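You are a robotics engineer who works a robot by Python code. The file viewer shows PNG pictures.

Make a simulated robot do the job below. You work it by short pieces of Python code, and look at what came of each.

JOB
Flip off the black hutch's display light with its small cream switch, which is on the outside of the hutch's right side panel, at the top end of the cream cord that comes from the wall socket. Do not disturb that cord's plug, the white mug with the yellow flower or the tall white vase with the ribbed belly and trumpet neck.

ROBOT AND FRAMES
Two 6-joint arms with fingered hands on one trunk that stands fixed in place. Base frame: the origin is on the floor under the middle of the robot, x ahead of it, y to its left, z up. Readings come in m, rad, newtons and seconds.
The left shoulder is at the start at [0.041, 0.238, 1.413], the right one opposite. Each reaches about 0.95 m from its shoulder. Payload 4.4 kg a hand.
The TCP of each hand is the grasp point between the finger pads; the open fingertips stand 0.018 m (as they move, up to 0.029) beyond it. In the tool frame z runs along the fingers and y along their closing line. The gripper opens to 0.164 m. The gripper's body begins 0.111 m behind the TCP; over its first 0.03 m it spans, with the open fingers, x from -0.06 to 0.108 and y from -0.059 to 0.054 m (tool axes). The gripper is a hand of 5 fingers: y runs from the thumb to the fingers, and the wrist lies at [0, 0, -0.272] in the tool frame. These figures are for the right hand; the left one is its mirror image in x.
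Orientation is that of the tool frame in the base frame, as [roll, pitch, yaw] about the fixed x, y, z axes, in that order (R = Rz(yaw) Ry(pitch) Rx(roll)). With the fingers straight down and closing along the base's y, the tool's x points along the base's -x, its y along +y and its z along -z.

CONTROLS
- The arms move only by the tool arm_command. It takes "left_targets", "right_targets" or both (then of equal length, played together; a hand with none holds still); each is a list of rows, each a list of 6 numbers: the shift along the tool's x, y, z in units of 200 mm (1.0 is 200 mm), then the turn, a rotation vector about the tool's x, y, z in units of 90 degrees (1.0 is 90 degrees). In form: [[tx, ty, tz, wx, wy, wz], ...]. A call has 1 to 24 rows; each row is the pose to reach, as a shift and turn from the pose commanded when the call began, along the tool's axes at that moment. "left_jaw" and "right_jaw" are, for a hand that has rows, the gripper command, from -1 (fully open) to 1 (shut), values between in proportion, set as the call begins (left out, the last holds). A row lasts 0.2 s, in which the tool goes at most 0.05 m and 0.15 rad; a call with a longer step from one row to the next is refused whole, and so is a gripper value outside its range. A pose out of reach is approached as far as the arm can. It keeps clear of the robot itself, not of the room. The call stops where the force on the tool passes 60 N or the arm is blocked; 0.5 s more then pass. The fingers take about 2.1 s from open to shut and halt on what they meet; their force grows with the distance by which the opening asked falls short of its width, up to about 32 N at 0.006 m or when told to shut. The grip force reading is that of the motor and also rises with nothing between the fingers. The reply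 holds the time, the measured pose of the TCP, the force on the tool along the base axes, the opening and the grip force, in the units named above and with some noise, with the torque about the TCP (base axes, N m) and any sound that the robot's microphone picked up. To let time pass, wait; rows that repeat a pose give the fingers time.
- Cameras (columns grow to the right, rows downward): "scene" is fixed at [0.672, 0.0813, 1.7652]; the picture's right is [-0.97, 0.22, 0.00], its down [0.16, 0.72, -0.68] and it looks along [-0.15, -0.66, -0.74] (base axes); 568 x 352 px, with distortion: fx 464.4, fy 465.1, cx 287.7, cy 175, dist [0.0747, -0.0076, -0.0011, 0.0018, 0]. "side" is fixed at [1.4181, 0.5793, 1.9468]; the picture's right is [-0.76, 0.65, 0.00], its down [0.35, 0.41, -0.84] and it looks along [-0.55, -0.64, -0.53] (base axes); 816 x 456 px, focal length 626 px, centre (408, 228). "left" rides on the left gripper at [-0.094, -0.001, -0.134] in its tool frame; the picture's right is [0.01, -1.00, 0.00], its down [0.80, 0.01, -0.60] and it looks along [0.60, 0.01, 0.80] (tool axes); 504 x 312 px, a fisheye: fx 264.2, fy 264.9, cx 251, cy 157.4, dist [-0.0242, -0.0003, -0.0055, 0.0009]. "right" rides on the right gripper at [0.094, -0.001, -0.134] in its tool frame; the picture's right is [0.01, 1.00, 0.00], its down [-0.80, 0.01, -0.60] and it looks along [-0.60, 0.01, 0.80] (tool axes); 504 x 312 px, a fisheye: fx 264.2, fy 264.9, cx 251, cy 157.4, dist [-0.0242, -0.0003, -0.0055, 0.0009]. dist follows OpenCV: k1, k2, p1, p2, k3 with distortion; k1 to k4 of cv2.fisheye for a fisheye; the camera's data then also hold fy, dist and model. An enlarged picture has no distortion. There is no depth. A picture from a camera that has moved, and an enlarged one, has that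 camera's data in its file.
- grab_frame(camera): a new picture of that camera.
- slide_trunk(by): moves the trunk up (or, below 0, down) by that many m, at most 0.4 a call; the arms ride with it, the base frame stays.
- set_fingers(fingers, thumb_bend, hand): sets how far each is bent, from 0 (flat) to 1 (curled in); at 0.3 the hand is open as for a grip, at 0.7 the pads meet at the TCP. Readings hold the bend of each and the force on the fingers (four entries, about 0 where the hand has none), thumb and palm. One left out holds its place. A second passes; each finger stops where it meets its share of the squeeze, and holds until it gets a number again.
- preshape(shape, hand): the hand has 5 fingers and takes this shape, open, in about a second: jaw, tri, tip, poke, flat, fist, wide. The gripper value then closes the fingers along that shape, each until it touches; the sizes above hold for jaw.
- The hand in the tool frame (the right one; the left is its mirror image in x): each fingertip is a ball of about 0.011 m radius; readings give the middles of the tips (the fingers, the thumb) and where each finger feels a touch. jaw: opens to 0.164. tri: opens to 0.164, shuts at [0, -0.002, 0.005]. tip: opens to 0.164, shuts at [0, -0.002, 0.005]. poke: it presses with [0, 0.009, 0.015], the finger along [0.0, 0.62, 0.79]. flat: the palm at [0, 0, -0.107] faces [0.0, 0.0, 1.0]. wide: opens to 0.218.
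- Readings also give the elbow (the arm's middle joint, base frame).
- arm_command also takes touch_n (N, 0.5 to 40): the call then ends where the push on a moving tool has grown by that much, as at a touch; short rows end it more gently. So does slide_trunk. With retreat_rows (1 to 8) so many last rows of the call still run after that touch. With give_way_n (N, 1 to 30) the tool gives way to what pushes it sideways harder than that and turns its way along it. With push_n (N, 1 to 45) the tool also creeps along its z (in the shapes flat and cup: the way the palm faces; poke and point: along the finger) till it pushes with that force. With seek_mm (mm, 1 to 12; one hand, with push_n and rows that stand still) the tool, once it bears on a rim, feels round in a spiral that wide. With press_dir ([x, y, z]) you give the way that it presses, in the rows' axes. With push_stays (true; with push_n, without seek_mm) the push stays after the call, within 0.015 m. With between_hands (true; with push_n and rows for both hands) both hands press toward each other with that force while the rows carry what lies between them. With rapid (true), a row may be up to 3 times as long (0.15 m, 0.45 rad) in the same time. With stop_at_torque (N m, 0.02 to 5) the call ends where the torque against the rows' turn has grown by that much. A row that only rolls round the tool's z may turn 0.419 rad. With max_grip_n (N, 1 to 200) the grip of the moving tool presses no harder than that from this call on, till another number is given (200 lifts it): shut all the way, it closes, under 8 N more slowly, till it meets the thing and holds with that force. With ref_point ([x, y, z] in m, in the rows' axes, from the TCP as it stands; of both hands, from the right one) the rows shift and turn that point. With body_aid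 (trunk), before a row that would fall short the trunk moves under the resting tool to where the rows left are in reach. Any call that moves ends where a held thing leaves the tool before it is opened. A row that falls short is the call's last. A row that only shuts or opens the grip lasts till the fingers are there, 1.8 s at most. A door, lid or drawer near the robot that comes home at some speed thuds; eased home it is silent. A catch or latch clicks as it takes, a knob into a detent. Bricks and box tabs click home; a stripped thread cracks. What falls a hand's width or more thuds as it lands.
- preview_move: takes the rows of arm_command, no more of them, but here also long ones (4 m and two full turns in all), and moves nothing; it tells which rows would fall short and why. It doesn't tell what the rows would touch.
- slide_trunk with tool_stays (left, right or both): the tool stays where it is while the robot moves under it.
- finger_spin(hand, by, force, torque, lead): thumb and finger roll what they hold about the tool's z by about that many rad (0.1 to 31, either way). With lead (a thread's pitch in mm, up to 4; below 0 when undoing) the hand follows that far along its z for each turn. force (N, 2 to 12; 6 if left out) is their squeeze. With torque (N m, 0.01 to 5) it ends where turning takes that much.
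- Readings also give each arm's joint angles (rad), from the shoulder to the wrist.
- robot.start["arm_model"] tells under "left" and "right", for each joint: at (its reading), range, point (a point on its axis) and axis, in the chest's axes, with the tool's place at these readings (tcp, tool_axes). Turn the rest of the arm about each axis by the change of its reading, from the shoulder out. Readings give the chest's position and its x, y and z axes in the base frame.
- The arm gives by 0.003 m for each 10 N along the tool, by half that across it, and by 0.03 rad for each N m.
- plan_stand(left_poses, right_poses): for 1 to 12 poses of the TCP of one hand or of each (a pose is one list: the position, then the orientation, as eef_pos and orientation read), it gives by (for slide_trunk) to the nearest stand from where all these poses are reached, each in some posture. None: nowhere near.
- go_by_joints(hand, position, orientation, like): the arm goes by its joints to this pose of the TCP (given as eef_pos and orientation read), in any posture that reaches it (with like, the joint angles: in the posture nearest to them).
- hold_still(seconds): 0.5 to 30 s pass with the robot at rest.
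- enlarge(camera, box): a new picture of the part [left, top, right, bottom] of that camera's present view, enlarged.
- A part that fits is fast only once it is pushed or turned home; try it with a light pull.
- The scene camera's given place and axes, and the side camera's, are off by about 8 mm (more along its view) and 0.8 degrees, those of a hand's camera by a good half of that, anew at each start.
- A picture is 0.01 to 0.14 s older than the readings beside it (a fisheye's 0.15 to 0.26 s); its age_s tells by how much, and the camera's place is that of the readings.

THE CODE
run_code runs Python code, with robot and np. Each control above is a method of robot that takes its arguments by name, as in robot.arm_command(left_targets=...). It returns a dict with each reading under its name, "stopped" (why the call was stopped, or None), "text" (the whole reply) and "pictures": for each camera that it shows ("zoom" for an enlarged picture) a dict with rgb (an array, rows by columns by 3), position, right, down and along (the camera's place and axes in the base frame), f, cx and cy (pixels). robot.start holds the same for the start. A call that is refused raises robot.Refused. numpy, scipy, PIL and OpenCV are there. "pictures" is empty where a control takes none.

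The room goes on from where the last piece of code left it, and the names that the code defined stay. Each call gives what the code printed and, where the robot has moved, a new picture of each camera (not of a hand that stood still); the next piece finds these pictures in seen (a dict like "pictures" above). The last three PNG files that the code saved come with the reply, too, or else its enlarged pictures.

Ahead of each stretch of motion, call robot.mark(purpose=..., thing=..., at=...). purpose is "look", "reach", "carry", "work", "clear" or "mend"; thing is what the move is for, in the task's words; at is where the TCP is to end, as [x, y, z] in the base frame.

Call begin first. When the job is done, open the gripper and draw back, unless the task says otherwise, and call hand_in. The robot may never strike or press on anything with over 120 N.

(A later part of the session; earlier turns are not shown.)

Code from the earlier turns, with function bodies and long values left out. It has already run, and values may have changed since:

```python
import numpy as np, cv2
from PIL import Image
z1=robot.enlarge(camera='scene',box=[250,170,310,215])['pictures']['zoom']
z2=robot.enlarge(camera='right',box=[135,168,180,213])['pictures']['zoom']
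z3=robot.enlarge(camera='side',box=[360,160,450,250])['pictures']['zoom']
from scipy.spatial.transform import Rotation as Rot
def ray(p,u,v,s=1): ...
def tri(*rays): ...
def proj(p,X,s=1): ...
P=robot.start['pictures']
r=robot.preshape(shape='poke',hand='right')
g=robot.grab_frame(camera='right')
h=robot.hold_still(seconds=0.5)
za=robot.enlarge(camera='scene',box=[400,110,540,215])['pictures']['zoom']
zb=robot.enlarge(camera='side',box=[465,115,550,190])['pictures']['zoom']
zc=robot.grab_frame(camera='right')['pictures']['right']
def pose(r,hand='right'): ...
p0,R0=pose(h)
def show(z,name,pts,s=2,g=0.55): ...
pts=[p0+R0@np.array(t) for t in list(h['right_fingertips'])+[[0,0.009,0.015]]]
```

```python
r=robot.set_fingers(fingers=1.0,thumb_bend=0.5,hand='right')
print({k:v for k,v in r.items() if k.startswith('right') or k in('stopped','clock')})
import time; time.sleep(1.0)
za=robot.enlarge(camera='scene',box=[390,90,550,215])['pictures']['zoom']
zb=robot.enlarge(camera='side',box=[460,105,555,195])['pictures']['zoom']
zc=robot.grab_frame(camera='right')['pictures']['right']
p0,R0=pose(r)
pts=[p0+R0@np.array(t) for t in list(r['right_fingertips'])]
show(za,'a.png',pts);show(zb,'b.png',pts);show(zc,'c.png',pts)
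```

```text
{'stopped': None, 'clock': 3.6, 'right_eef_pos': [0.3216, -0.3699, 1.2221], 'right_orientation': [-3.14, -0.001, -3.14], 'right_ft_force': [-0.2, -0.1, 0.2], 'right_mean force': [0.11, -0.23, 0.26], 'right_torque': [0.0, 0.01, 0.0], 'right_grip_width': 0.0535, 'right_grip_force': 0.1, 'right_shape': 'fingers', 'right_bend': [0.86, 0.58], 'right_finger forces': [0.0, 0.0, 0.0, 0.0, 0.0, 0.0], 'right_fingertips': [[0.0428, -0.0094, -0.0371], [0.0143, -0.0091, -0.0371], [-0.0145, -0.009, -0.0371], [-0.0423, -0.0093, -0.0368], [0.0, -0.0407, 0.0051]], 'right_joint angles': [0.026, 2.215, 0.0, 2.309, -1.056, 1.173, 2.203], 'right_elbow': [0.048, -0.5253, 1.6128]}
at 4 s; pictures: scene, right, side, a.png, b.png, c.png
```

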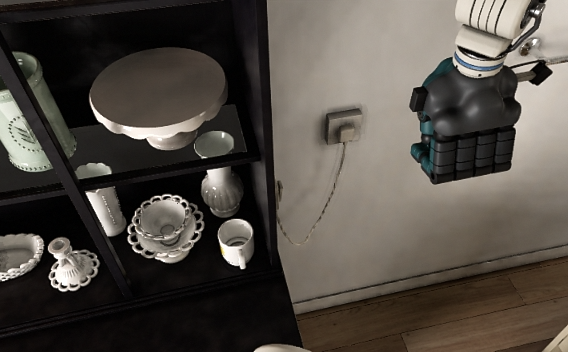

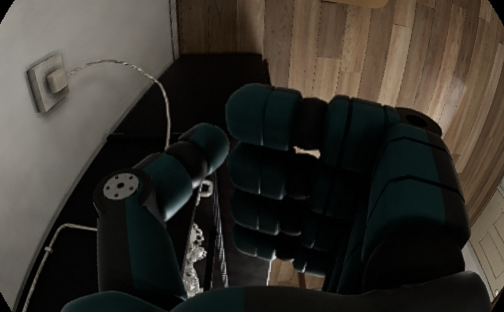

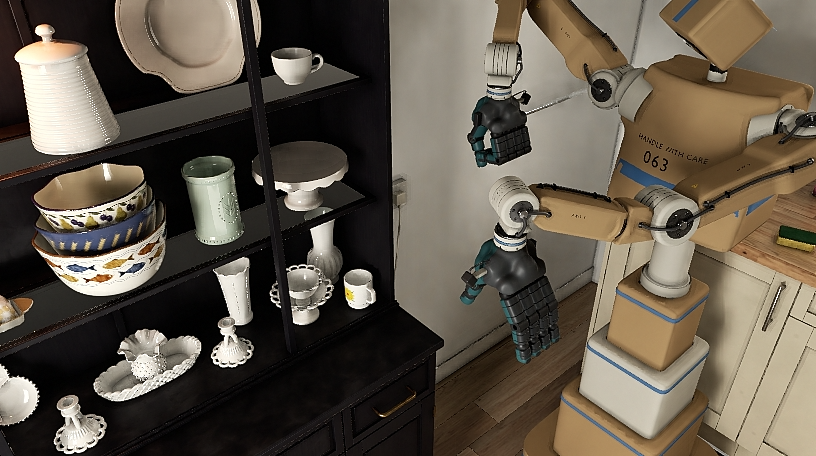

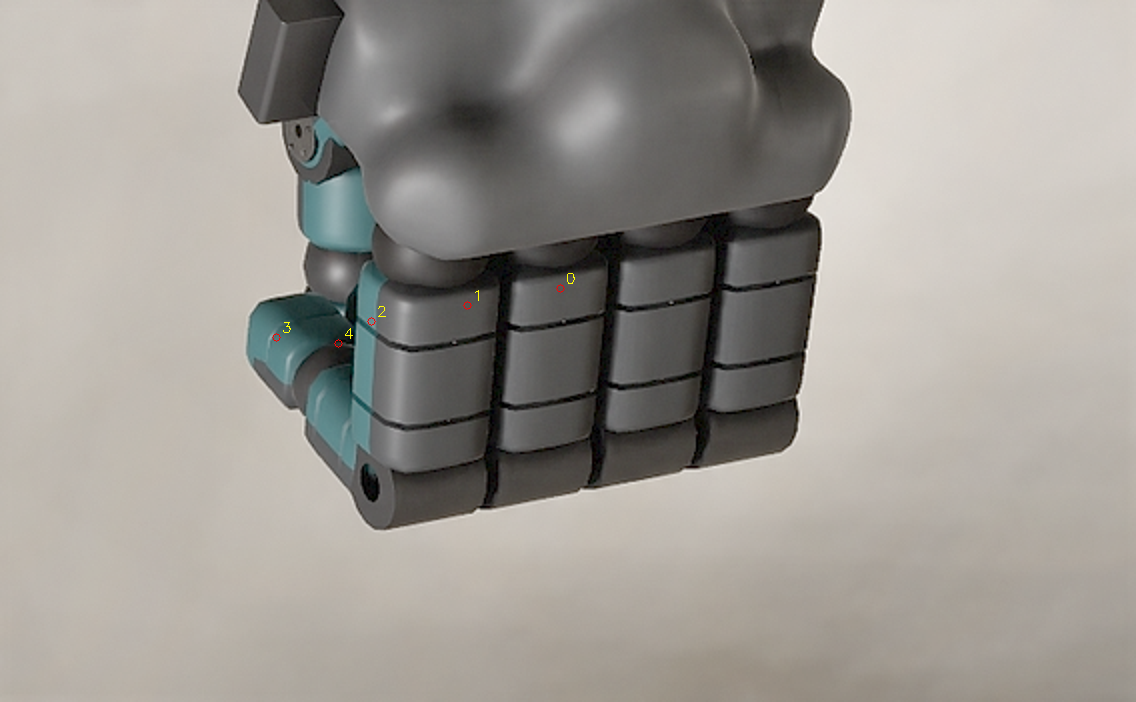

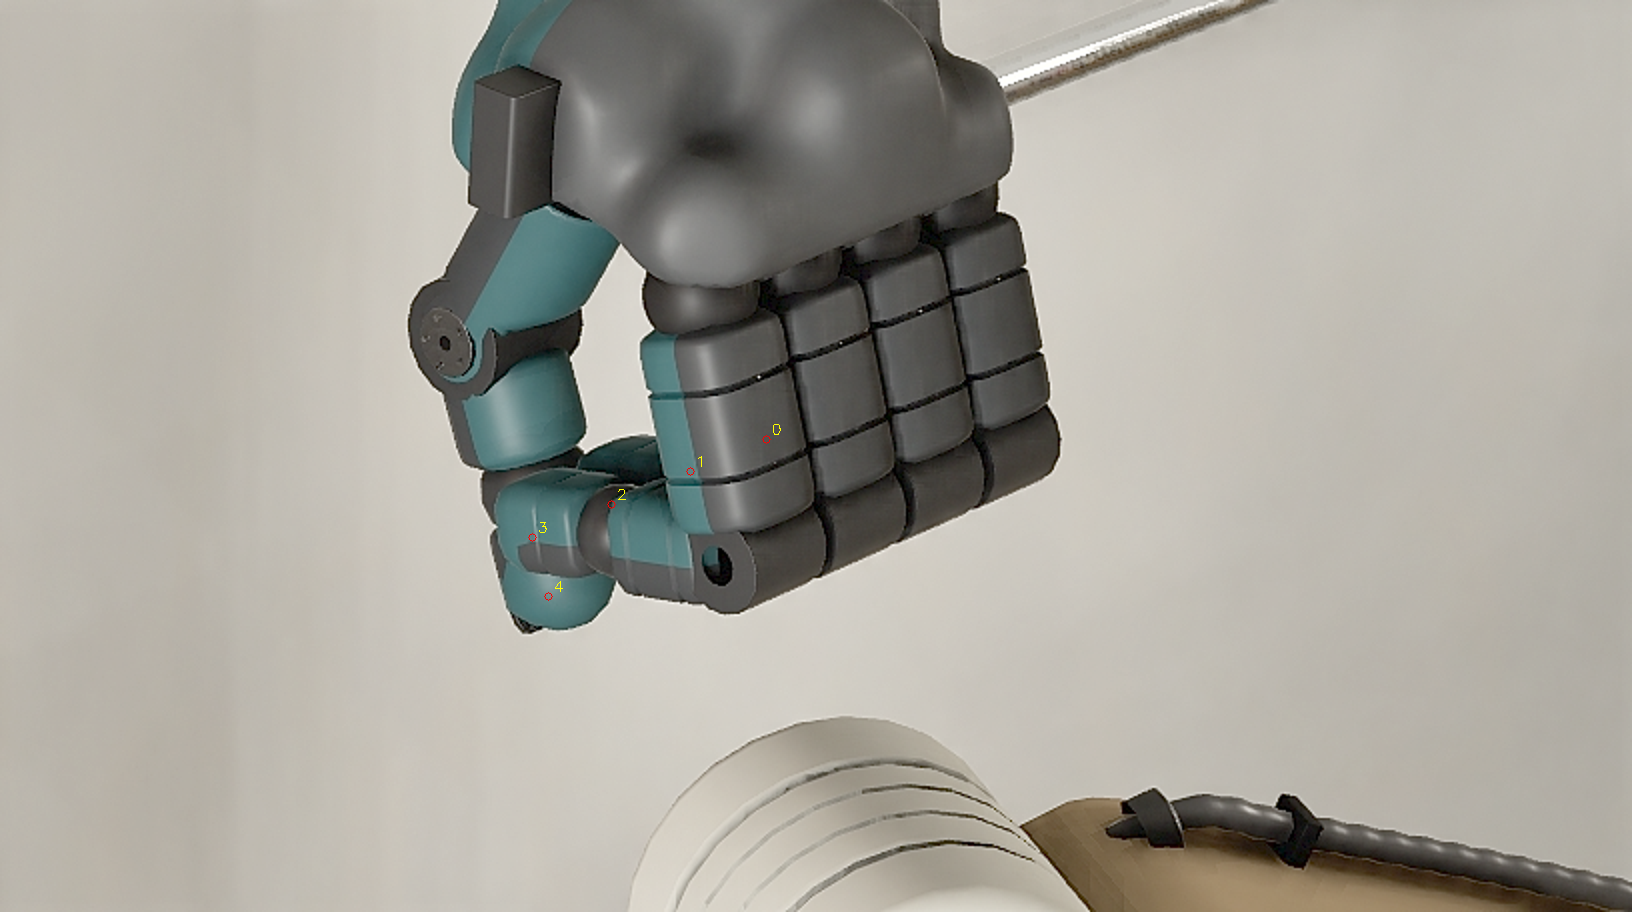

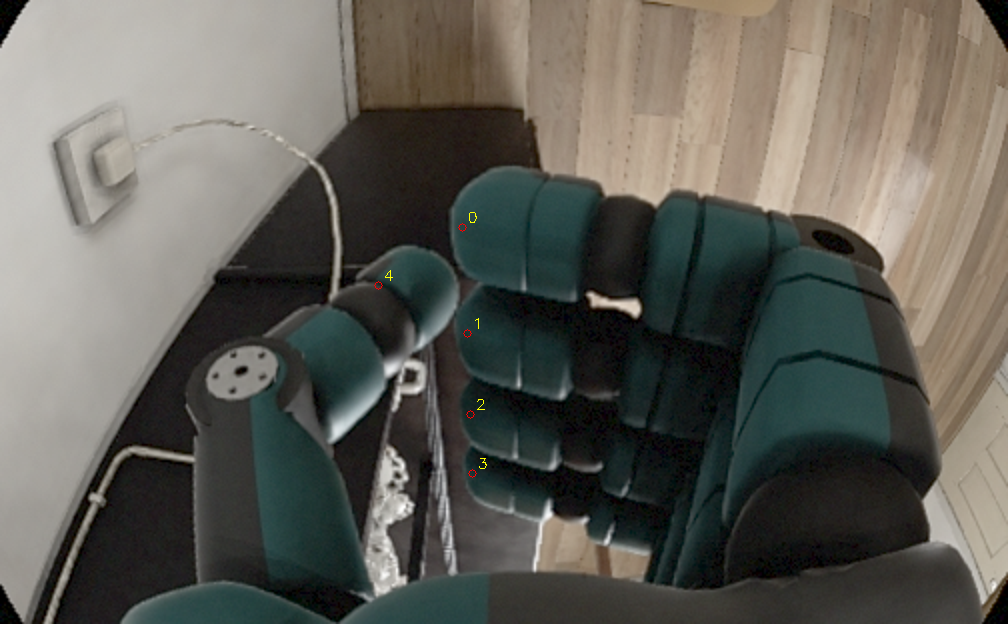

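```python
from scipy.optimize import least_squares
M=robot.start['arm_model']['right']
cp=np.array(r['chest position']); CA=np.array(r['chest axes']).T
def fk(q):
    T=np.eye(4); pts=[]
    for i in range(7):
        a=np.array(M['axis'][i]); p=np.array(M['point'][i])
        pts.append(cp+CA@(T[:3,:3]@p+T[:3,3]))
        if np.linalg.norm(a)<0.5: continue
        Ri=Rot.from_rotvec(a/np.linalg.norm(a)*(q[i]-M['at'][i])).as_matrix()
        Ti=np.eye(4);Ti[:3,:3]=Ri;Ti[:3,3]=p-Ri@p
        T=T@Ti
    return cp+CA@(T[:3,:3]@np.array(M['tcp'])+T[:3,3]), CA@T[:3,:3]@np.array(M['tool_axes']).T, np.array(pts)
q0=np.array(r['right_joint angles']); print(fk(q0))
idx=[0,1,3,4,5,6]
def ik(p,R,qi):
    def f(x):
        q=np.zeros(7);q[idx]=x
        pp,RR,_=fk(q)
        return np.r_[pp-p,0.3*Rot.from_matrix(RR.T@R).as_rotvec()]
    lo=np.array(M['range'])[idx,0];hi=np.array(M['range'])[idx,1]
    s=least_squares(f,np.clip(qi[idx],lo+1e-3,hi-1e-3),bounds=(lo,hi))
    q=np.zeros(7);q[idx]=s.x
    return q,np.linalg.norm(s.fun)
tip=np.array([0,-0.055,0.007])
def mkR(pitch,yaw,roll):
    # pitch down from horizontal, yaw about z, roll about tool z
    Rb=np.array([[0,0,1],[0,1,0],[-1,0,0]],float)
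    return Rot.from_euler('z',yaw,degrees=True).as_matrix()@Rot.from_euler('y',pitch,degrees=True).as_matrix()@Rb@Rot.from_euler('z',roll,degrees=True).as_matrix()
S=np.array([0.543,-0.545,1.033])
for pitch,yaw,roll in [(0,0,0),(15,0,0),(15,-15,0),(25,0,0),(25,-10,0),(20,0,-30),(20,0,30),(25,-10,-45),(25,-10,45)]:
    R1=mkR(pitch,yaw,roll); p1=S-np.array([0.011,0,0])-R1@tip
    q=q0.copy(); mn=9; my=9
    rv=Rot.from_matrix(R0.T@R1).as_rotvec()
    for s in np.linspace(0,1,16):
        q,e=ik(p0+(p1-p0)*s,R0@Rot.from_rotvec(rv*s).as_matrix(),q); mn=min(mn,abs(q[5])); my=min(my,fk(q)[2][3,1])
    P_=fk(q)[2]
    print((pitch,yaw,roll),q.round(2),round(e,4),'minj6',round(mn,2),'elbow',P_[3],'miny',round(my,3),'wrist',P_[5])
```

```text
(array([ 0.3141, -0.3669,  1.2275]), array([[-1.    , -0.0012,  0.0043],
       [-0.0012,  1.    , -0.005 ],
       [-0.0043, -0.005 , -1.    ]]), array([[ 0.0206, -0.1704,  1.3987],
       [ 0.0212, -0.2424,  1.3986],
       [ 0.0203, -0.3272,  1.4623],
       [ 0.0492, -0.525 ,  1.6116],
       [ 0.1476, -0.4862,  1.5854],
       [ 0.3129, -0.3655,  1.4996],
       [ 0.3131, -0.3658,  1.4446]]))
(0, 0, 0) [-0.31  0.67  0.    1.67 -2.61 -0.23  1.71] 0.0 minj6 0.07 elbow [-0.059  -0.4607  1.1296] miny -0.595 wrist [ 0.253 -0.49   1.033]
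(15, 0, 0) [-0.33  0.85  0.    1.83 -2.86  0.15  2.13] 0.007 minj6 0.15 elbow [-0.0553 -0.5051  1.1716] miny -0.596 wrist [ 0.2657 -0.4958  1.105 ]
(15, -15, 0) [-0.22  0.82  0.    1.83 -2.86  0.39  2.2 ] 0.0646 minj6 0.39 elbow [-0.0215 -0.5012  1.1592] miny -0.596 wrist [ 0.3043 -0.4824  1.1271]
(25, 0, 0) [-0.31  0.95  0.    1.92 -2.71  0.4   2.1 ] 0.0 minj6 0.4 elbow [-0.043  -0.5289  1.1984] miny -0.596 wrist [ 0.2791 -0.49    1.1509]
(25, -10, 0) [-0.24  0.87  0.    1.96 -2.86  0.6   2.24] 0.0178 minj6 0.6 elbow [-0.0246 -0.5125  1.1726] miny -0.597 wrist [ 0.2994 -0.4629  1.1602]
(20, 0, -30) [-0.34  0.85  0.    1.83 -2.76  0.22  1.51] 0.0 minj6 0.22 elbow [-0.0596 -0.5057  1.1736] miny -0.596 wrist [ 0.2604 -0.4973  1.1026]
(20, 0, 30) [-0.32  0.98  0.    1.92 -2.84  0.31  2.78] 0.0 minj6 0.31 elbow [-0.0423 -0.5348  1.2068] miny -0.596 wrist [ 0.2792 -0.4973  1.1543]
(25, -10, -45) [-0.29  0.84  0.    1.88 -2.86  0.48  1.41] 0.0198 minj6 0.48 elbow [-0.0435 -0.5033  1.1662] miny -0.558 wrist [ 0.2806 -0.4785  1.1231]
(25, -10, 45) [-0.17  0.92  0.    1.93 -2.82  0.63  3.  ] 0.0237 minj6 0.63 elbow [-0.0022 -0.524   1.1838] miny -0.597 wrist [ 0.3215 -0.4715  1.183 ]
at 4 s; pictures: none, as the robot has not moved
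```

```python
# rough hand hull (tool frame): spheres
hull=[([x,y,z],0.013) for x in(-0.045,0.045) for y,z in((0.045,-0.03),(0.02,-0.035),(-0.01,-0.045),(0.05,-0.1))]+[([x,y,-0.115],0.005) for x in(-0.064,0.064) for y in(-0.059,0.059)]+[([0.094,0,-0.134],0.025),([0,-0.075,-0.055],0.017)]
for pitch,yaw,roll in [(25,5,0),(25,10,0),(30,0,0),(30,5,0),(30,10,0),(30,0,-20),(30,5,-20),(30,5,-35),(25,5,-20),(25,5,-35),(35,0,-20),(35,5,-35),(20,10,-20)]:
    R1=mkR(pitch,yaw,roll); p1=S-np.array([0.011,0,0])-R1@tip
    pa=p1-np.array([0.05,0,0])
    q=q0.copy(); mn=9; my=9; m5=0
    rv=Rot.from_matrix(R0.T@R1).as_rotvec()
    for s in np.linspace(0,1,16):
        q,e=ik(p0+(pa-p0)*s,R0@Rot.from_rotvec(rv*s).as_matrix(),q); mn=min(mn,abs(q[5])); my=min(my,fk(q)[2][3,1]); m5=min(m5,q[4])
    qa=q.copy()
    q,e=ik(p1+[0.008,0,0],R1,q)
    lead=S[0]-max((p1+R1@np.array(c))[0]+rr for c,rr in hull)
    print((pitch,yaw,roll),qa.round(2),q.round(2),round(e,4),'j5',round(m5,2),'elbow miny',round(my,3),'lead',round(lead,3),'thumb dir',(R1@[0,0.3,0.95]).round(2),'cam',(p1+R1@[0.094,0,-0.134]).round(3))
```

```text
(25, 5, 0) [-0.51  1.12  0.    1.97 -2.83  0.19  2.31] [-0.3   1.    0.    1.87 -2.39  0.32  1.8 ] 0.0 j5 -2.86 elbow miny -0.594 lead 0.021 thumb dir [ 0.83  0.37 -0.4 ] cam [ 0.36  -0.505  1.007]
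(25, 10, 0) [-0.52  1.17  0.    1.92 -2.14  0.09  1.64] [-0.32  1.04  0.    1.81 -1.94  0.26  1.36] 0.0 j5 -2.86 elbow miny -0.595 lead 0.03 thumb dir [ 0.8   0.44 -0.4 ] cam [ 0.357 -0.52   1.007]
(30, 0, 0) [-0.46  1.12  0.    2.05 -2.81  0.41  2.36] [-0.26  0.98  0.    1.93 -2.58  0.52  2.02] 0.0 j5 -2.81 elbow miny -0.595 lead 0.008 thumb dir [ 0.82  0.3  -0.47] cam [ 0.363 -0.49   1.022]
(30, 5, 0) [-0.49  1.19  0.    2.   -2.65  0.28  2.22] [-0.28  1.04  0.    1.89 -2.36  0.43  1.82] 0.0 j5 -2.86 elbow miny -0.594 lead 0.016 thumb dir [ 0.79  0.37 -0.48] cam [ 0.359 -0.505  1.022]
(30, 10, 0) [-0.51  1.24  0.    1.95 -2.26  0.18  1.83] [-0.29  1.09  0.    1.84 -2.04  0.37  1.51] 0.0 j5 -2.86 elbow miny -0.594 lead 0.025 thumb dir [ 0.76  0.44 -0.47] cam [ 0.356 -0.52   1.022]
(30, 0, -20) [-0.48  1.08  0.    2.02 -2.81  0.38  1.96] [-0.28  0.96  0.    1.91 -2.58  0.49  1.64] 0.0 j5 -2.81 elbow miny -0.593 lead 0.026 thumb dir [ 0.77  0.28 -0.56] cam [ 0.356 -0.525  1.011]
(30, 5, -20) [-0.51  1.14  0.    1.97 -2.61  0.26  1.78] [-0.3   1.02  0.    1.86 -2.33  0.4   1.41] 0.0 j5 -2.86 elbow miny -0.595 lead 0.033 thumb dir [ 0.74  0.35 -0.56] cam [ 0.355 -0.541  1.011]
(30, 5, -35) [-0.52  1.12  0.    1.94 -2.54  0.23  1.42] [-0.32  1.    0.    1.84 -2.28  0.37  1.08] 0.0 j5 -2.86 elbow miny -0.593 lead 0.04 thumb dir [ 0.71  0.31 -0.62] cam [ 0.357 -0.569  1.009]
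(25, 5, -20) [-0.51  1.07  0.    1.94 -2.72  0.16  1.81] [-0.32  0.96  0.    1.83 -2.33  0.29  1.35] 0.0 j5 -2.86 elbow miny -0.595 lead 0.036 thumb dir [ 0.79  0.35 -0.49] cam [ 0.358 -0.541  0.995]
(25, 5, -35) [-0.52  1.04  0.    1.9  -2.58  0.13  1.38] [-0.33  0.95  0.    1.8  -2.24  0.26  0.98] 0.0 j5 -2.86 elbow miny -0.595 lead 0.044 thumb dir [ 0.76  0.31 -0.56] cam [ 0.36  -0.569  0.994]
(35, 0, -20) [-0.46  1.15  0.    2.04 -2.67  0.47  1.91] [-0.25  1.    0.    1.92 -2.5   0.6   1.62] 0.0 j5 -2.67 elbow miny -0.595 lead 0.023 thumb dir [ 0.72  0.28 -0.63] cam [ 0.355 -0.525  1.026]
(35, 5, -35) [-0.51  1.2   0.    1.97 -2.47  0.32  1.43] [-0.29  1.05  0.    1.86 -2.27  0.48  1.13] 0.0 j5 -2.86 elbow miny -0.595 lead 0.037 thumb dir [ 0.66  0.3  -0.69] cam [ 0.356 -0.569  1.025]
(20, 10, -20) [-0.55  1.06  0.    1.89 -2.86 -0.03  1.9 ] [-0.33  0.95  0.    1.74 -1.45  0.18  0.42] 0.0 j5 -2.86 elbow miny -0.594 lead 0.046 thumb dir [ 0.8   0.43 -0.42] cam [ 0.362 -0.555  0.981]
at 4 s; pictures: none, as the robot has not moved
```

```python
R1=mkR(33,0,-18)
def rows_to(pc,Rc,path):
    out=[]
    for p,R in path:
        out.append(list(Rc.T@(p-pc)/0.2)+list(Rot.from_matrix(Rc.T@R).as_rotvec()/(np.pi/2)))
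    return [[float(x) for x in row] for row in out]
def ease(n):
    t=np.arange(1,n+1)/n
    return 0.25*t+0.75*(1-np.cos(np.pi*t))/2
pc=np.array([0.3217,-0.3696,1.2223]); Rc=np.diag([-1.,1,-1])
W=np.array([0.472,-0.533,1.060])
pW=W-R1@tip
rv=Rot.from_matrix(Rc.T@R1).as_rotvec()
path=[(pc+(pW-pc)*s,Rc@Rot.from_rotvec(rv*s).as_matrix()) for s in ease(12)]
rows=rows_to(pc,Rc,path)
q=q0.copy()
for p,R in path:
    q,e=ik(p,R,q); print(p,q.round(2),round(e,4),fk(q)[2][3])
pv=robot.preview_move(right_targets=rows); print(pv['text'])
print(pW,np.linalg.norm(rv))
```

```text
[ 0.3262 -0.3733  1.2165] [-0.03  2.22  0.    2.3  -1.09  1.11  2.18] 0.0 [ 0.0543 -0.5234  1.6128]
[ 0.3341 -0.3798  1.2064] [ 0.1   1.93  0.    2.33 -1.32  1.34  2.3 ] 0.0001 [ 0.0516 -0.573   1.5247]
[ 0.345  -0.3887  1.1925] [ 0.04  1.93  0.    2.35 -1.43  1.26  2.31] 0.0071 [ 0.0516 -0.5735  1.523 ]
[ 0.3583 -0.3997  1.1755] [-0.04  1.93  0.    2.37 -1.57  1.15  2.33] 0.0146 [ 0.0515 -0.5743  1.5205]
[ 0.3734 -0.412   1.1563] [-0.15  1.93  0.    2.39 -1.77  1.03  2.39] 0.021 [ 0.051  -0.5753  1.5172]
[ 0.3893 -0.4251  1.1359] [-0.3   1.93  0.    2.39 -2.04  0.88  2.49] 0.0241 [ 0.0498 -0.5765  1.5132]
[ 0.4052 -0.4382  1.1156] [-0.46  1.93  0.    2.38 -2.39  0.73  2.66] 0.0216 [ 0.0477 -0.5779  1.5088]
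[ 0.4203 -0.4506  1.0963] [-0.62  1.93  0.    2.33 -2.79  0.6   2.91] 0.0124 [ 0.045 -0.579  1.505]
[ 0.4336 -0.4615  1.0793] [-0.61  1.69  0.    2.28 -2.86  0.57  2.7 ] 0.0027 [-0.003  -0.5943  1.4378]
[ 0.4444 -0.4705  1.0654] [-0.57  1.46  0.    2.22 -2.86  0.54  2.46] 0.0007 [-0.0407 -0.5912  1.3675]
[ 0.4523 -0.477   1.0554] [-0.54  1.32  0.    2.17 -2.86  0.5   2.3 ] 0.0016 [-0.0582 -0.5813  1.3243]
[ 0.4569 -0.4807  1.0496] [-0.52  1.26  0.    2.13 -2.86  0.46  2.22] 0.0023 [-0.0652 -0.5743  1.3033]
right hand would fall short: row 2, 3, 4, 5, 6, 7, 8, 9, 10, 11, 12 (row 2: the arm can't take that pose from this posture; short by 0.006 m and 0.017 rad; another posture of the arm reaches the last pose; with body_aid the robot looks for a place from which the rows are in reach)
right fingertips at the last pose, as now bent (base frame): [[0.401, -0.504, 1.041], [0.416, -0.495, 1.065], [0.43, -0.486, 1.087], [0.445, -0.477, 1.11], [0.465, -0.521, 1.061]]
[ 0.4569 -0.4807  1.0496] 1.0392823545487564
at 4 s; pictures: scene, side
```

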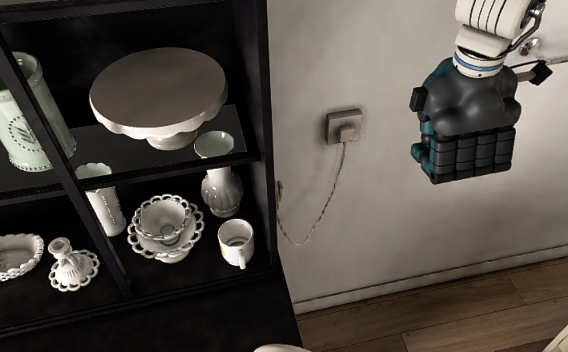

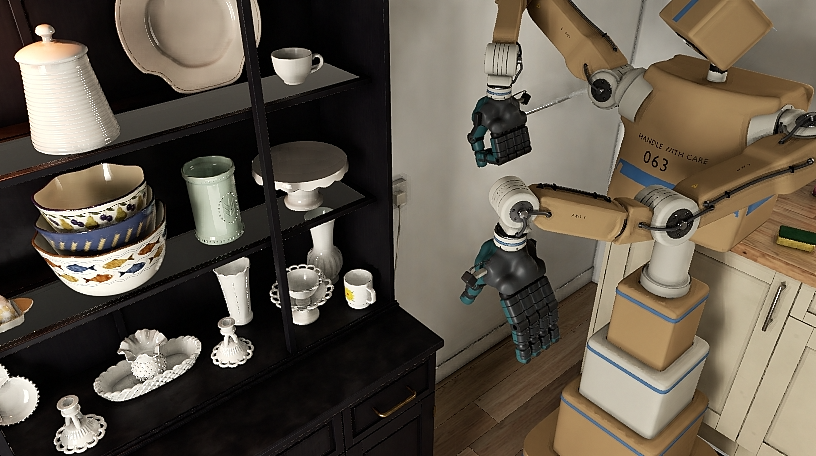

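```python
rng=np.random.default_rng(0)
lo=np.array(M['range'])[:,0];hi=np.array(M['range'])[:,1]
def allik(p,R,n=60):
    sols=[]
    for _ in range(n):
        q,e=ik(p,R,lo+(hi-lo)*rng.random(7))
        if e<1e-4 and not any(np.abs(q-s).max()<0.02 for s in sols): sols.append(q)
    return sols
for pr in [(33,0,-18),(38,3,-20),(40,5,-30)]:
    R1=mkR(*pr)
    for T in (np.array([0.48,-0.537,1.055]),S+[-0.004,0,0]):
        print(pr,T)
        for s in allik(T-R1@tip,R1,40): print('   ',s.round(2),'elbow',fk(s)[2][3].round(3))
```

```text
(33, 0, -18) [ 0.48  -0.537  1.055]
    [-0.5   1.22  0.    2.1   0.33 -0.46 -1.  ] elbow [-0.065 -0.57   1.29 ]
    [-0.5   1.22  0.    2.1  -2.81  0.46  2.14] elbow [-0.065 -0.57   1.29 ]
(33, 0, -18) [ 0.539 -0.545  1.033]
    [-0.27  0.99  0.    1.92  0.61 -0.56 -1.47] elbow [-0.027 -0.537  1.207]
    [-0.27  0.99  0.    1.92 -2.53  0.56  1.67] elbow [-0.027 -0.537  1.207]
(38, 3, -20) [ 0.48  -0.537  1.055]
    [-0.5   1.34  0.    2.09  0.54 -0.44 -1.14] elbow [-0.049 -0.583  1.326]
    [-0.5   1.34  0.    2.09 -2.6   0.44  2.  ] elbow [-0.049 -0.584  1.326]
(38, 3, -20) [ 0.539 -0.545  1.033]
    [-0.25  1.06  0.    1.91 -2.35  0.62  1.52] elbow [-0.017 -0.551  1.228]
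    [-0.25  1.06  0.    1.91  0.79 -0.62 -1.62] elbow [-0.017 -0.551  1.228]
(40, 5, -30) [ 0.48  -0.537  1.055]
    [-0.52  1.38  0.    2.06 -2.49  0.4   1.74] elbow [-0.046 -0.587  1.342]
    [-0.52  1.38  0.    2.06  0.65 -0.4  -1.4 ] elbow [-0.046 -0.587  1.342]
(40, 5, -30) [ 0.539 -0.545  1.033]
    [-0.26  1.1   0.    1.88  0.9  -0.61 -1.89] elbow [-0.018 -0.557  1.238]
    [-0.26  1.1   0.    1.88 -2.24  0.61  1.25] elbow [-0.018 -0.557  1.238]
at 4 s; pictures: none, as the robot has not moved
```

```python
R1=mkR(35,2,-20)
tip=np.array([0,-0.05,0.006])
W=np.array([0.48,-0.538,1.055]); pW=W-R1@tip
qW,e=ik(pW,R1,np.array([-0.5,1.22,0,2.1,-2.7,0.46,2.1])); print(qW,e,pW)
off=p0-fk(q0)[0]; print('model offset',off)
for s in np.linspace(0,1,11):
    p,R,J=fk(q0+(qW-q0)*s)
    H=np.array([p+R@np.array(c) for c,rr in hull+[(tip,0.011)]])
    print(round(s,1),p.round(3),'hand maxx',H[:,0].max().round(3),'miny',H[:,1].min().round(3),'minz',H[:,2].min().round(3),'elbow',J[3].round(3))
eul=Rot.from_matrix(R1).as_euler('xyz'); print(eul)
print(robot.plan_stand(right_poses=[list(map(float,np.r_[pW,eul])),list(map(float,np.r_[S-R1@tip,eul]))])['text'])
# wall position from the skirting / socket
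print('socket back corner',tri(ray(P['scene'],360,108),ray(z3,783,181,2)))
```

```text
[-0.506   1.2927  0.      2.0738 -2.7056  0.4114  2.0586] 8.281486958374249e-10 [ 0.4636 -0.4916  1.0444]
model offset [ 0.0075 -0.003  -0.0054]
0.0 [ 0.314 -0.367  1.228] hand maxx 0.378 miny -0.442 minz 1.222 elbow [ 0.049 -0.525  1.612]
0.1 [ 0.351 -0.38   1.206] hand maxx 0.403 miny -0.456 minz 1.199 elbow [ 0.054 -0.544  1.583]
0.2 [ 0.384 -0.394  1.185] hand maxx 0.425 miny -0.47 minz 1.179 elbow [ 0.054 -0.56   1.553]
0.3 [ 0.414 -0.407  1.166] hand maxx 0.442 miny -0.483 minz 1.16 elbow [ 0.052 -0.574  1.522]
0.4 [ 0.438 -0.42   1.148] hand maxx 0.46 miny -0.497 minz 1.143 elbow [ 0.045 -0.584  1.49 ]
0.5 [ 0.458 -0.433  1.131] hand maxx 0.474 miny -0.51 minz 1.128 elbow [ 0.036 -0.592  1.458]
0.6 [ 0.471 -0.447  1.114] hand maxx 0.484 miny -0.524 minz 1.108 elbow [ 0.023 -0.596  1.426]
0.7 [ 0.479 -0.46   1.097] hand maxx 0.493 miny -0.539 minz 1.085 elbow [ 0.007 -0.597  1.395]
0.8 [ 0.48  -0.473  1.08 ] hand maxx 0.495 miny -0.552 minz 1.061 elbow [-0.012 -0.594  1.366]
0.9 [ 0.475 -0.483  1.063] hand maxx 0.49 miny -0.564 minz 1.038 elbow [-0.033 -0.588  1.338]
1.0 [ 0.464 -0.492  1.044] hand maxx 0.48 miny -0.573 minz 1.014 elbow [-0.057 -0.579  1.313]
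[-2.6872  0.8785 -2.5412]
by: 0.0
socket back corner (array([ 0.2964, -0.7618,  1.0262]), [0.001, 0.001])
at 4 s; pictures: scene, side
```

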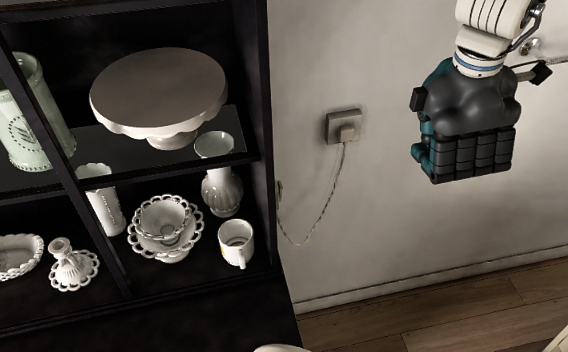

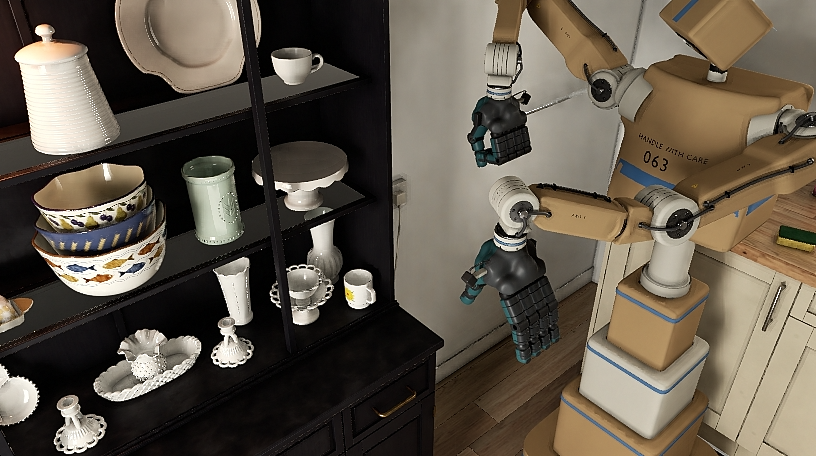

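```python
zs=robot.enlarge(camera='scene',box=[490,20,568,90])['pictures']['zoom']
zt=robot.enlarge(camera='side',box=[500,0,700,140])['pictures']['zoom']
for y in(-0.76,-0.72,-0.68):
    out=[]
    for cam,uv in(('scene',(530,46)),('scene',(565,61)),('side',(530,110)),('side',(583,93))):
        o,d=ray(P[cam],*uv); out.append((o+d*(y-o[1])/d[1]).round(3))
    print(y,out)
```

```text
-0.76 [array([-0.111, -0.76 ,  1.136]), array([-0.232, -0.76 ,  1.075]), array([-0.307, -0.76 ,  1.097]), array([-0.625, -0.76 ,  1.085])]
-0.72 [array([-0.074, -0.72 ,  1.166]), array([-0.189, -0.72 ,  1.108]), array([-0.255, -0.72 ,  1.123]), array([-0.564, -0.72 ,  1.111])]
-0.68 [array([-0.037, -0.68 ,  1.196]), array([-0.146, -0.68 ,  1.14 ]), array([-0.204, -0.68 ,  1.148]), array([-0.503, -0.68 ,  1.137])]
at 4 s; pictures: 029_zoom.png, 030_zoom.png
```

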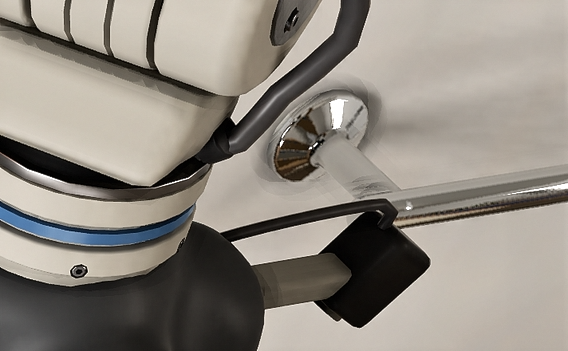

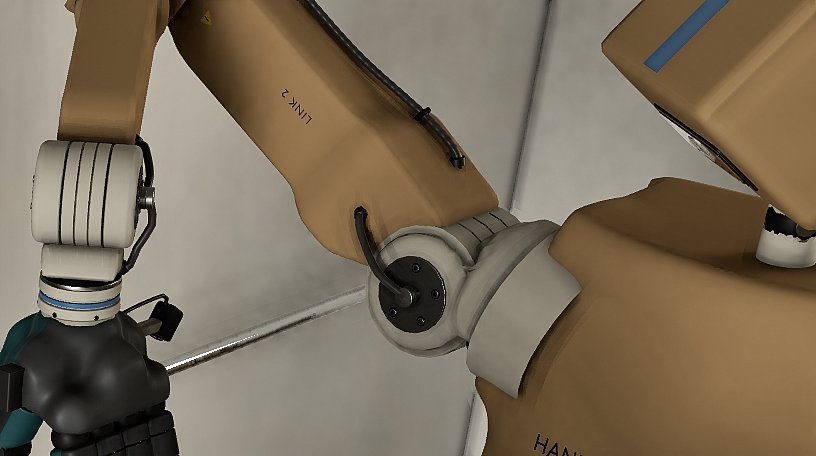

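```python
robot.mark(purpose='reach',thing="the hutch's small cream light switch",at=[float(x) for x in pW])
r=robot.go_by_joints(hand='right',position=[float(x) for x in pW],orientation=[float(x) for x in eul],like=[float(x) for x in qW])
print({k:v for k,v in r.items() if k.startswith('right') or k in('stopped','clock','chest position')})
p,R=pose(r); T=p+R@np.array(r['right_fingertips'][4]); print('thumb',T)
zc=robot.grab_frame(camera='right')['pictures']['right']
corn=[np.array(c) for c in([0.5424,-0.5343,1.0414],[0.5419,-0.5565,1.0419],[0.5474,-0.5339,1.0007],[0.547,-0.556,1.001])]
show(zc,'c.png',corn+[T])
u,v=proj(zc,[0.545,-0.545,1.025]); print(u,v)
zd=robot.enlarge(camera='right',box=[int(u-45),int(v-45),int(u+45),int(v+45)])['pictures']['zoom']
show(zd,'d.png',corn+[T],g=0.7)
za=robot.enlarge(camera='scene',box=[255,140,385,220])['pictures']['zoom']
show(za,'a.png',corn+[T],g=0.7)
```

```text
{'stopped': None, 'clock': 6.7, 'right_eef_pos': [0.4679, -0.4927, 1.0404], 'right_orientation': [-2.695, 0.875, -2.548], 'right_ft_force': [0.0, 0.6, -0.9], 'right_torque': [0.0, 0.0, 0.05], 'right_grip_width': 0.0645, 'right_grip_force': 0.1, 'right_shape': 'fingers', 'right_bend': [1.0, 0.5], 'right_finger forces': [0.0, 0.0, 0.0, 0.0, 0.0, 0.0], 'right_fingertips': [[0.0426, -0.0303, -0.0589], [0.0138, -0.0307, -0.0596], [-0.0141, -0.0294, -0.0589], [-0.0426, -0.0295, -0.0591], [0.0003, -0.0549, 0.0028]], 'right_joint angles': [-0.518, 1.307, 0.0, 2.093, -2.745, 0.417, 2.11], 'right_elbow': [-0.0564, -0.5812, 1.3162], 'chest position': [0.0084, -0.0057, 1.3974]}
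thumb [ 0.4826 -0.544   1.0537]
180.6643107938716 112.55378202279985
at 7 s; pictures: scene, right, side, c.png, d.png, a.png
```

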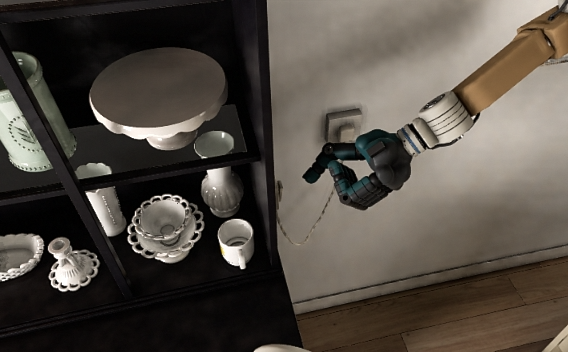

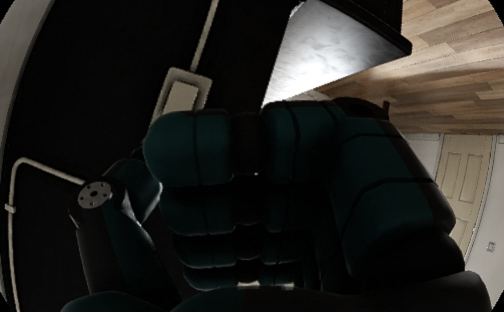

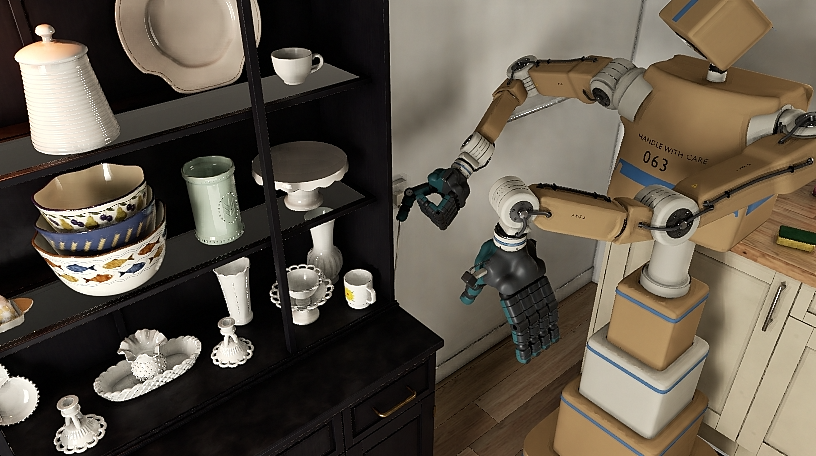

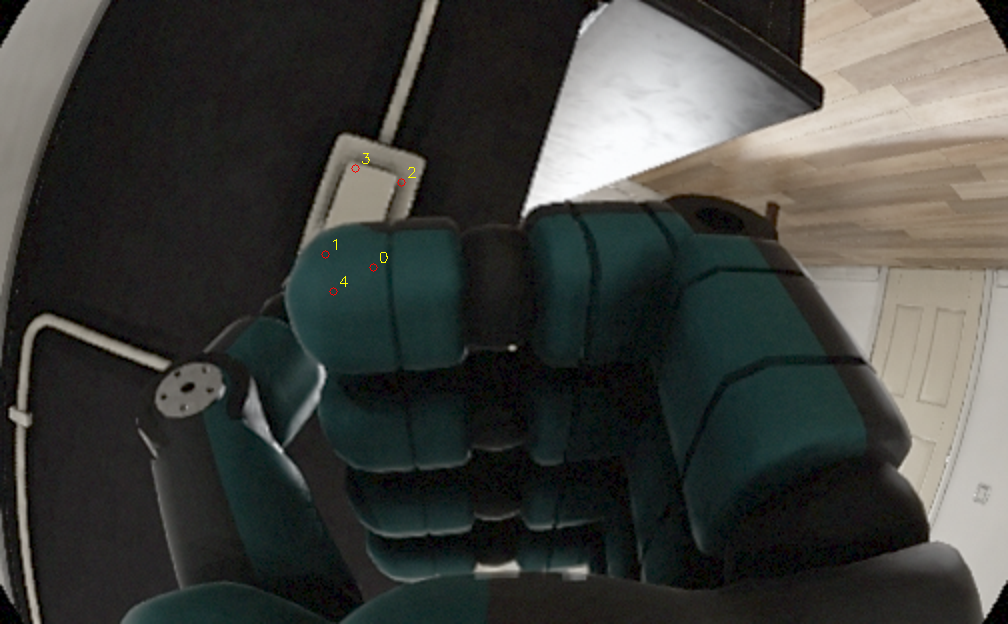

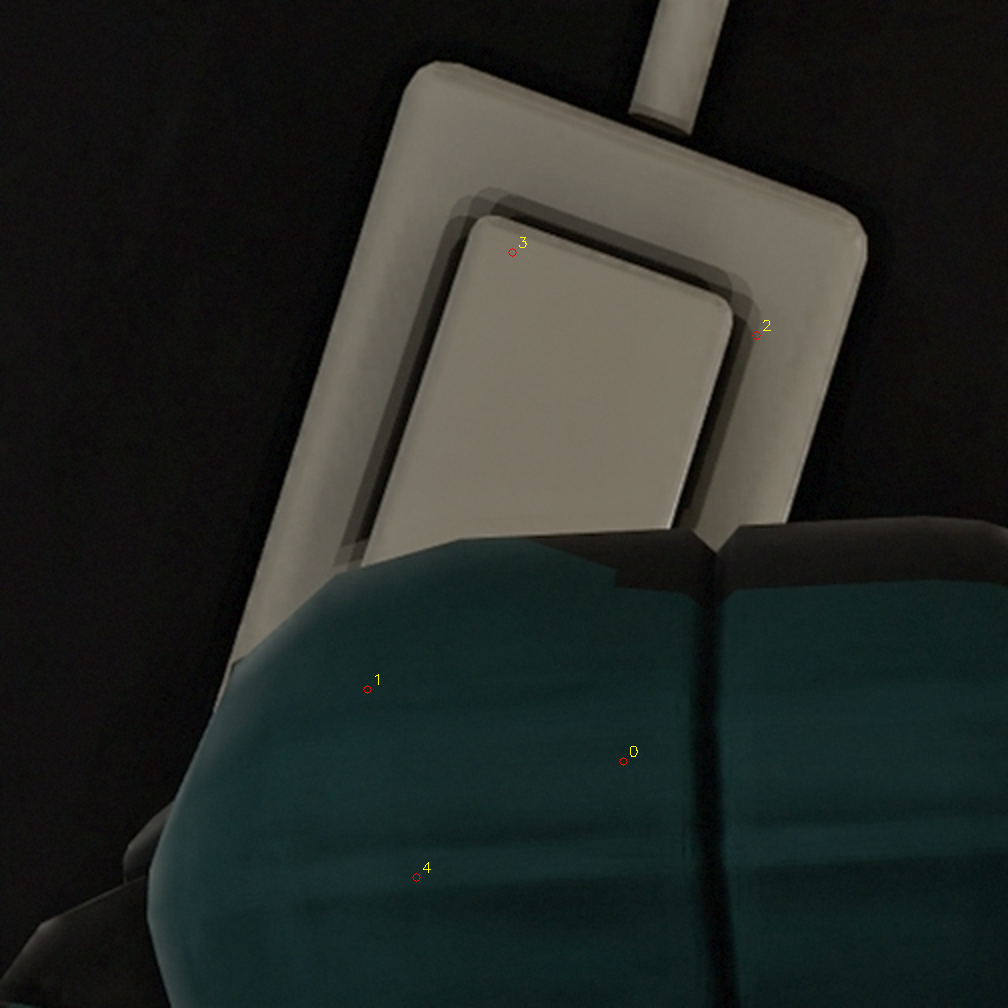

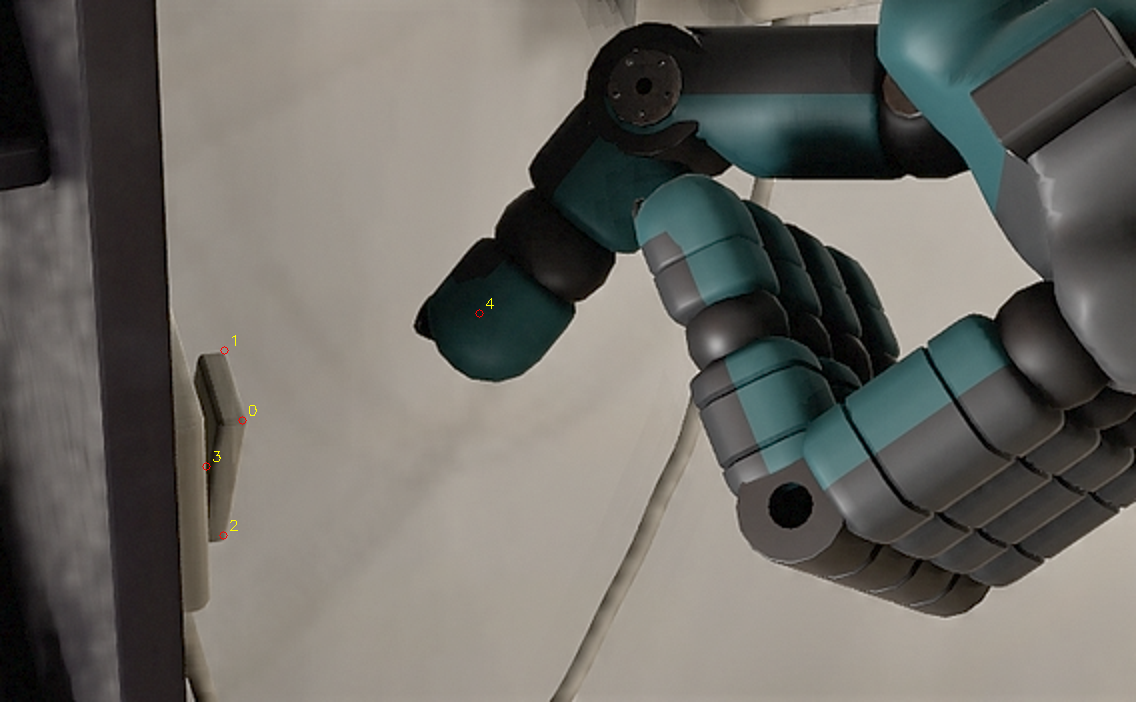

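```python
print('rocker bot front',tri(ray(z2,599,313,2),ray(zd,733,303,2)), tri(ray(z1,580,491,2),ray(zd,733,303,2)))
print('rocker bot back',tri(ray(z2,420,311,2),ray(zd,481,215,2)))
print('plate bot front',tri(ray(z2,706,290,2),ray(zd,864,226,2)))
print('plate bot back',tri(ray(z2,396,284,2),ray(zd,420,62,2)))
# scene ray corrected by the thumb's seen offset
uo,vo=np.array([492,322])-proj(za,T,2); print(uo,vo)
for n,a,b in [('top front',(241,424),(488,513)),('top back',(224,356),(296,511)),('bot front',(224,539),(599,313))]:
    print(n,tri(ray(za,a[0]-uo,a[1]-vo,2),ray(z2,*b,2)))
print(tri(ray(za,224-uo,539-vo,2),ray(z2,599,313,2),ray(zd,733,303,2)))
print(zd['position'],zd['age_s'])
```

```text
rocker bot front (array([ 0.5509, -0.5366,  0.9979]), [0.0002, 0.0002]) (array([ 0.5468, -0.5359,  0.9981]), [0.001, 0.001])
rocker bot back (array([ 0.5509, -0.5595,  0.9979]), [0.0003, 0.0003])
plate bot front (array([ 0.5578, -0.5273,  0.9854]), [0.0001, 0.0001])
plate bot back (array([ 0.558 , -0.5688,  0.9849]), [0.0007, 0.0007])
12.445946485880313 8.165615997292548
top front (array([ 0.545 , -0.5368,  1.0402]), [0.0005, 0.0005])
top back (array([ 0.5445, -0.5589,  1.0405]), [0.0002, 0.0002])
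bot front (array([ 0.5498, -0.5362,  0.9995]), [0.0005, 0.0005])
(array([ 0.55  , -0.5367,  0.9986]), [0.0007, 0.0006, 0.0004])
[ 0.3088 -0.5314  1.046 ] 0.209
at 7 s; pictures: none, as the robot has not moved
```

```python
tip=np.array([0.0002,-0.055,0.003])
A=np.array([0.519,-0.548,1.033]); pA=A-R1@tip
pc=(pW+p)/2
rows=rows_to(pc,R1,[(pc+(pA-pc)*np.array([s,min(1,s*1.15),min(1,s*1.15)]),R1) for s in ease(5)])
print(robot.preview_move(right_targets=rows)['text'])
robot.mark(purpose='reach',thing="the hutch's small cream light switch",at=[float(x) for x in pA])
r=robot.arm_command(right_targets=rows)
print({k:v for k,v in r.items() if k.startswith('right') or k in('stopped','clock','chest position')})
p,R=pose(r); T=p+R@np.array(r['right_fingertips'][4]); print('thumb',T)
za=robot.enlarge(camera='scene',box=[255,155,345,215])['pictures']['zoom']
show(za,'a.png',[T,T+[0.027,0,0]],g=0.7)
```

```text
every row is in reach
right fingertips at the last pose, as now bent (base frame): [[0.438, -0.541, 1.031], [0.453, -0.531, 1.053], [0.468, -0.521, 1.074], [0.483, -0.51, 1.097], [0.517, -0.547, 1.035]]
{'stopped': None, 'clock': 8.9, 'right_eef_pos': [0.5006, -0.4966, 1.0224], 'right_orientation': [-2.697, 0.877, -2.55], 'right_ft_force': [0.1, 1.0, -0.5], 'right_torque': [-0.02, -0.02, 0.01], 'right_grip_width': 0.0645, 'right_grip_force': 0.1, 'right_shape': 'fingers', 'right_bend': [1.0, 0.5], 'right_finger forces': [0.0, 0.0, 0.1, 0.0, 0.0, 0.0], 'right_fingertips': [[0.0426, -0.0303, -0.0589], [0.0138, -0.0307, -0.0596], [-0.0141, -0.0294, -0.0589], [-0.0426, -0.0295, -0.0591], [0.0003, -0.0549, 0.0028]], 'right_joint angles': [-0.358, 1.115, 0.0, 1.981, -2.498, 0.508, 1.705], 'right_elbow': [-0.0424, -0.5611, 1.2485], "right joints allow a turn about the tool's z of":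 [1.222, -4.538], 'chest position': [0.0085, -0.0056, 1.3974]}
thumb [ 0.5153 -0.5479  1.0357]
at 9 s; pictures: scene, right, side, a.png
```

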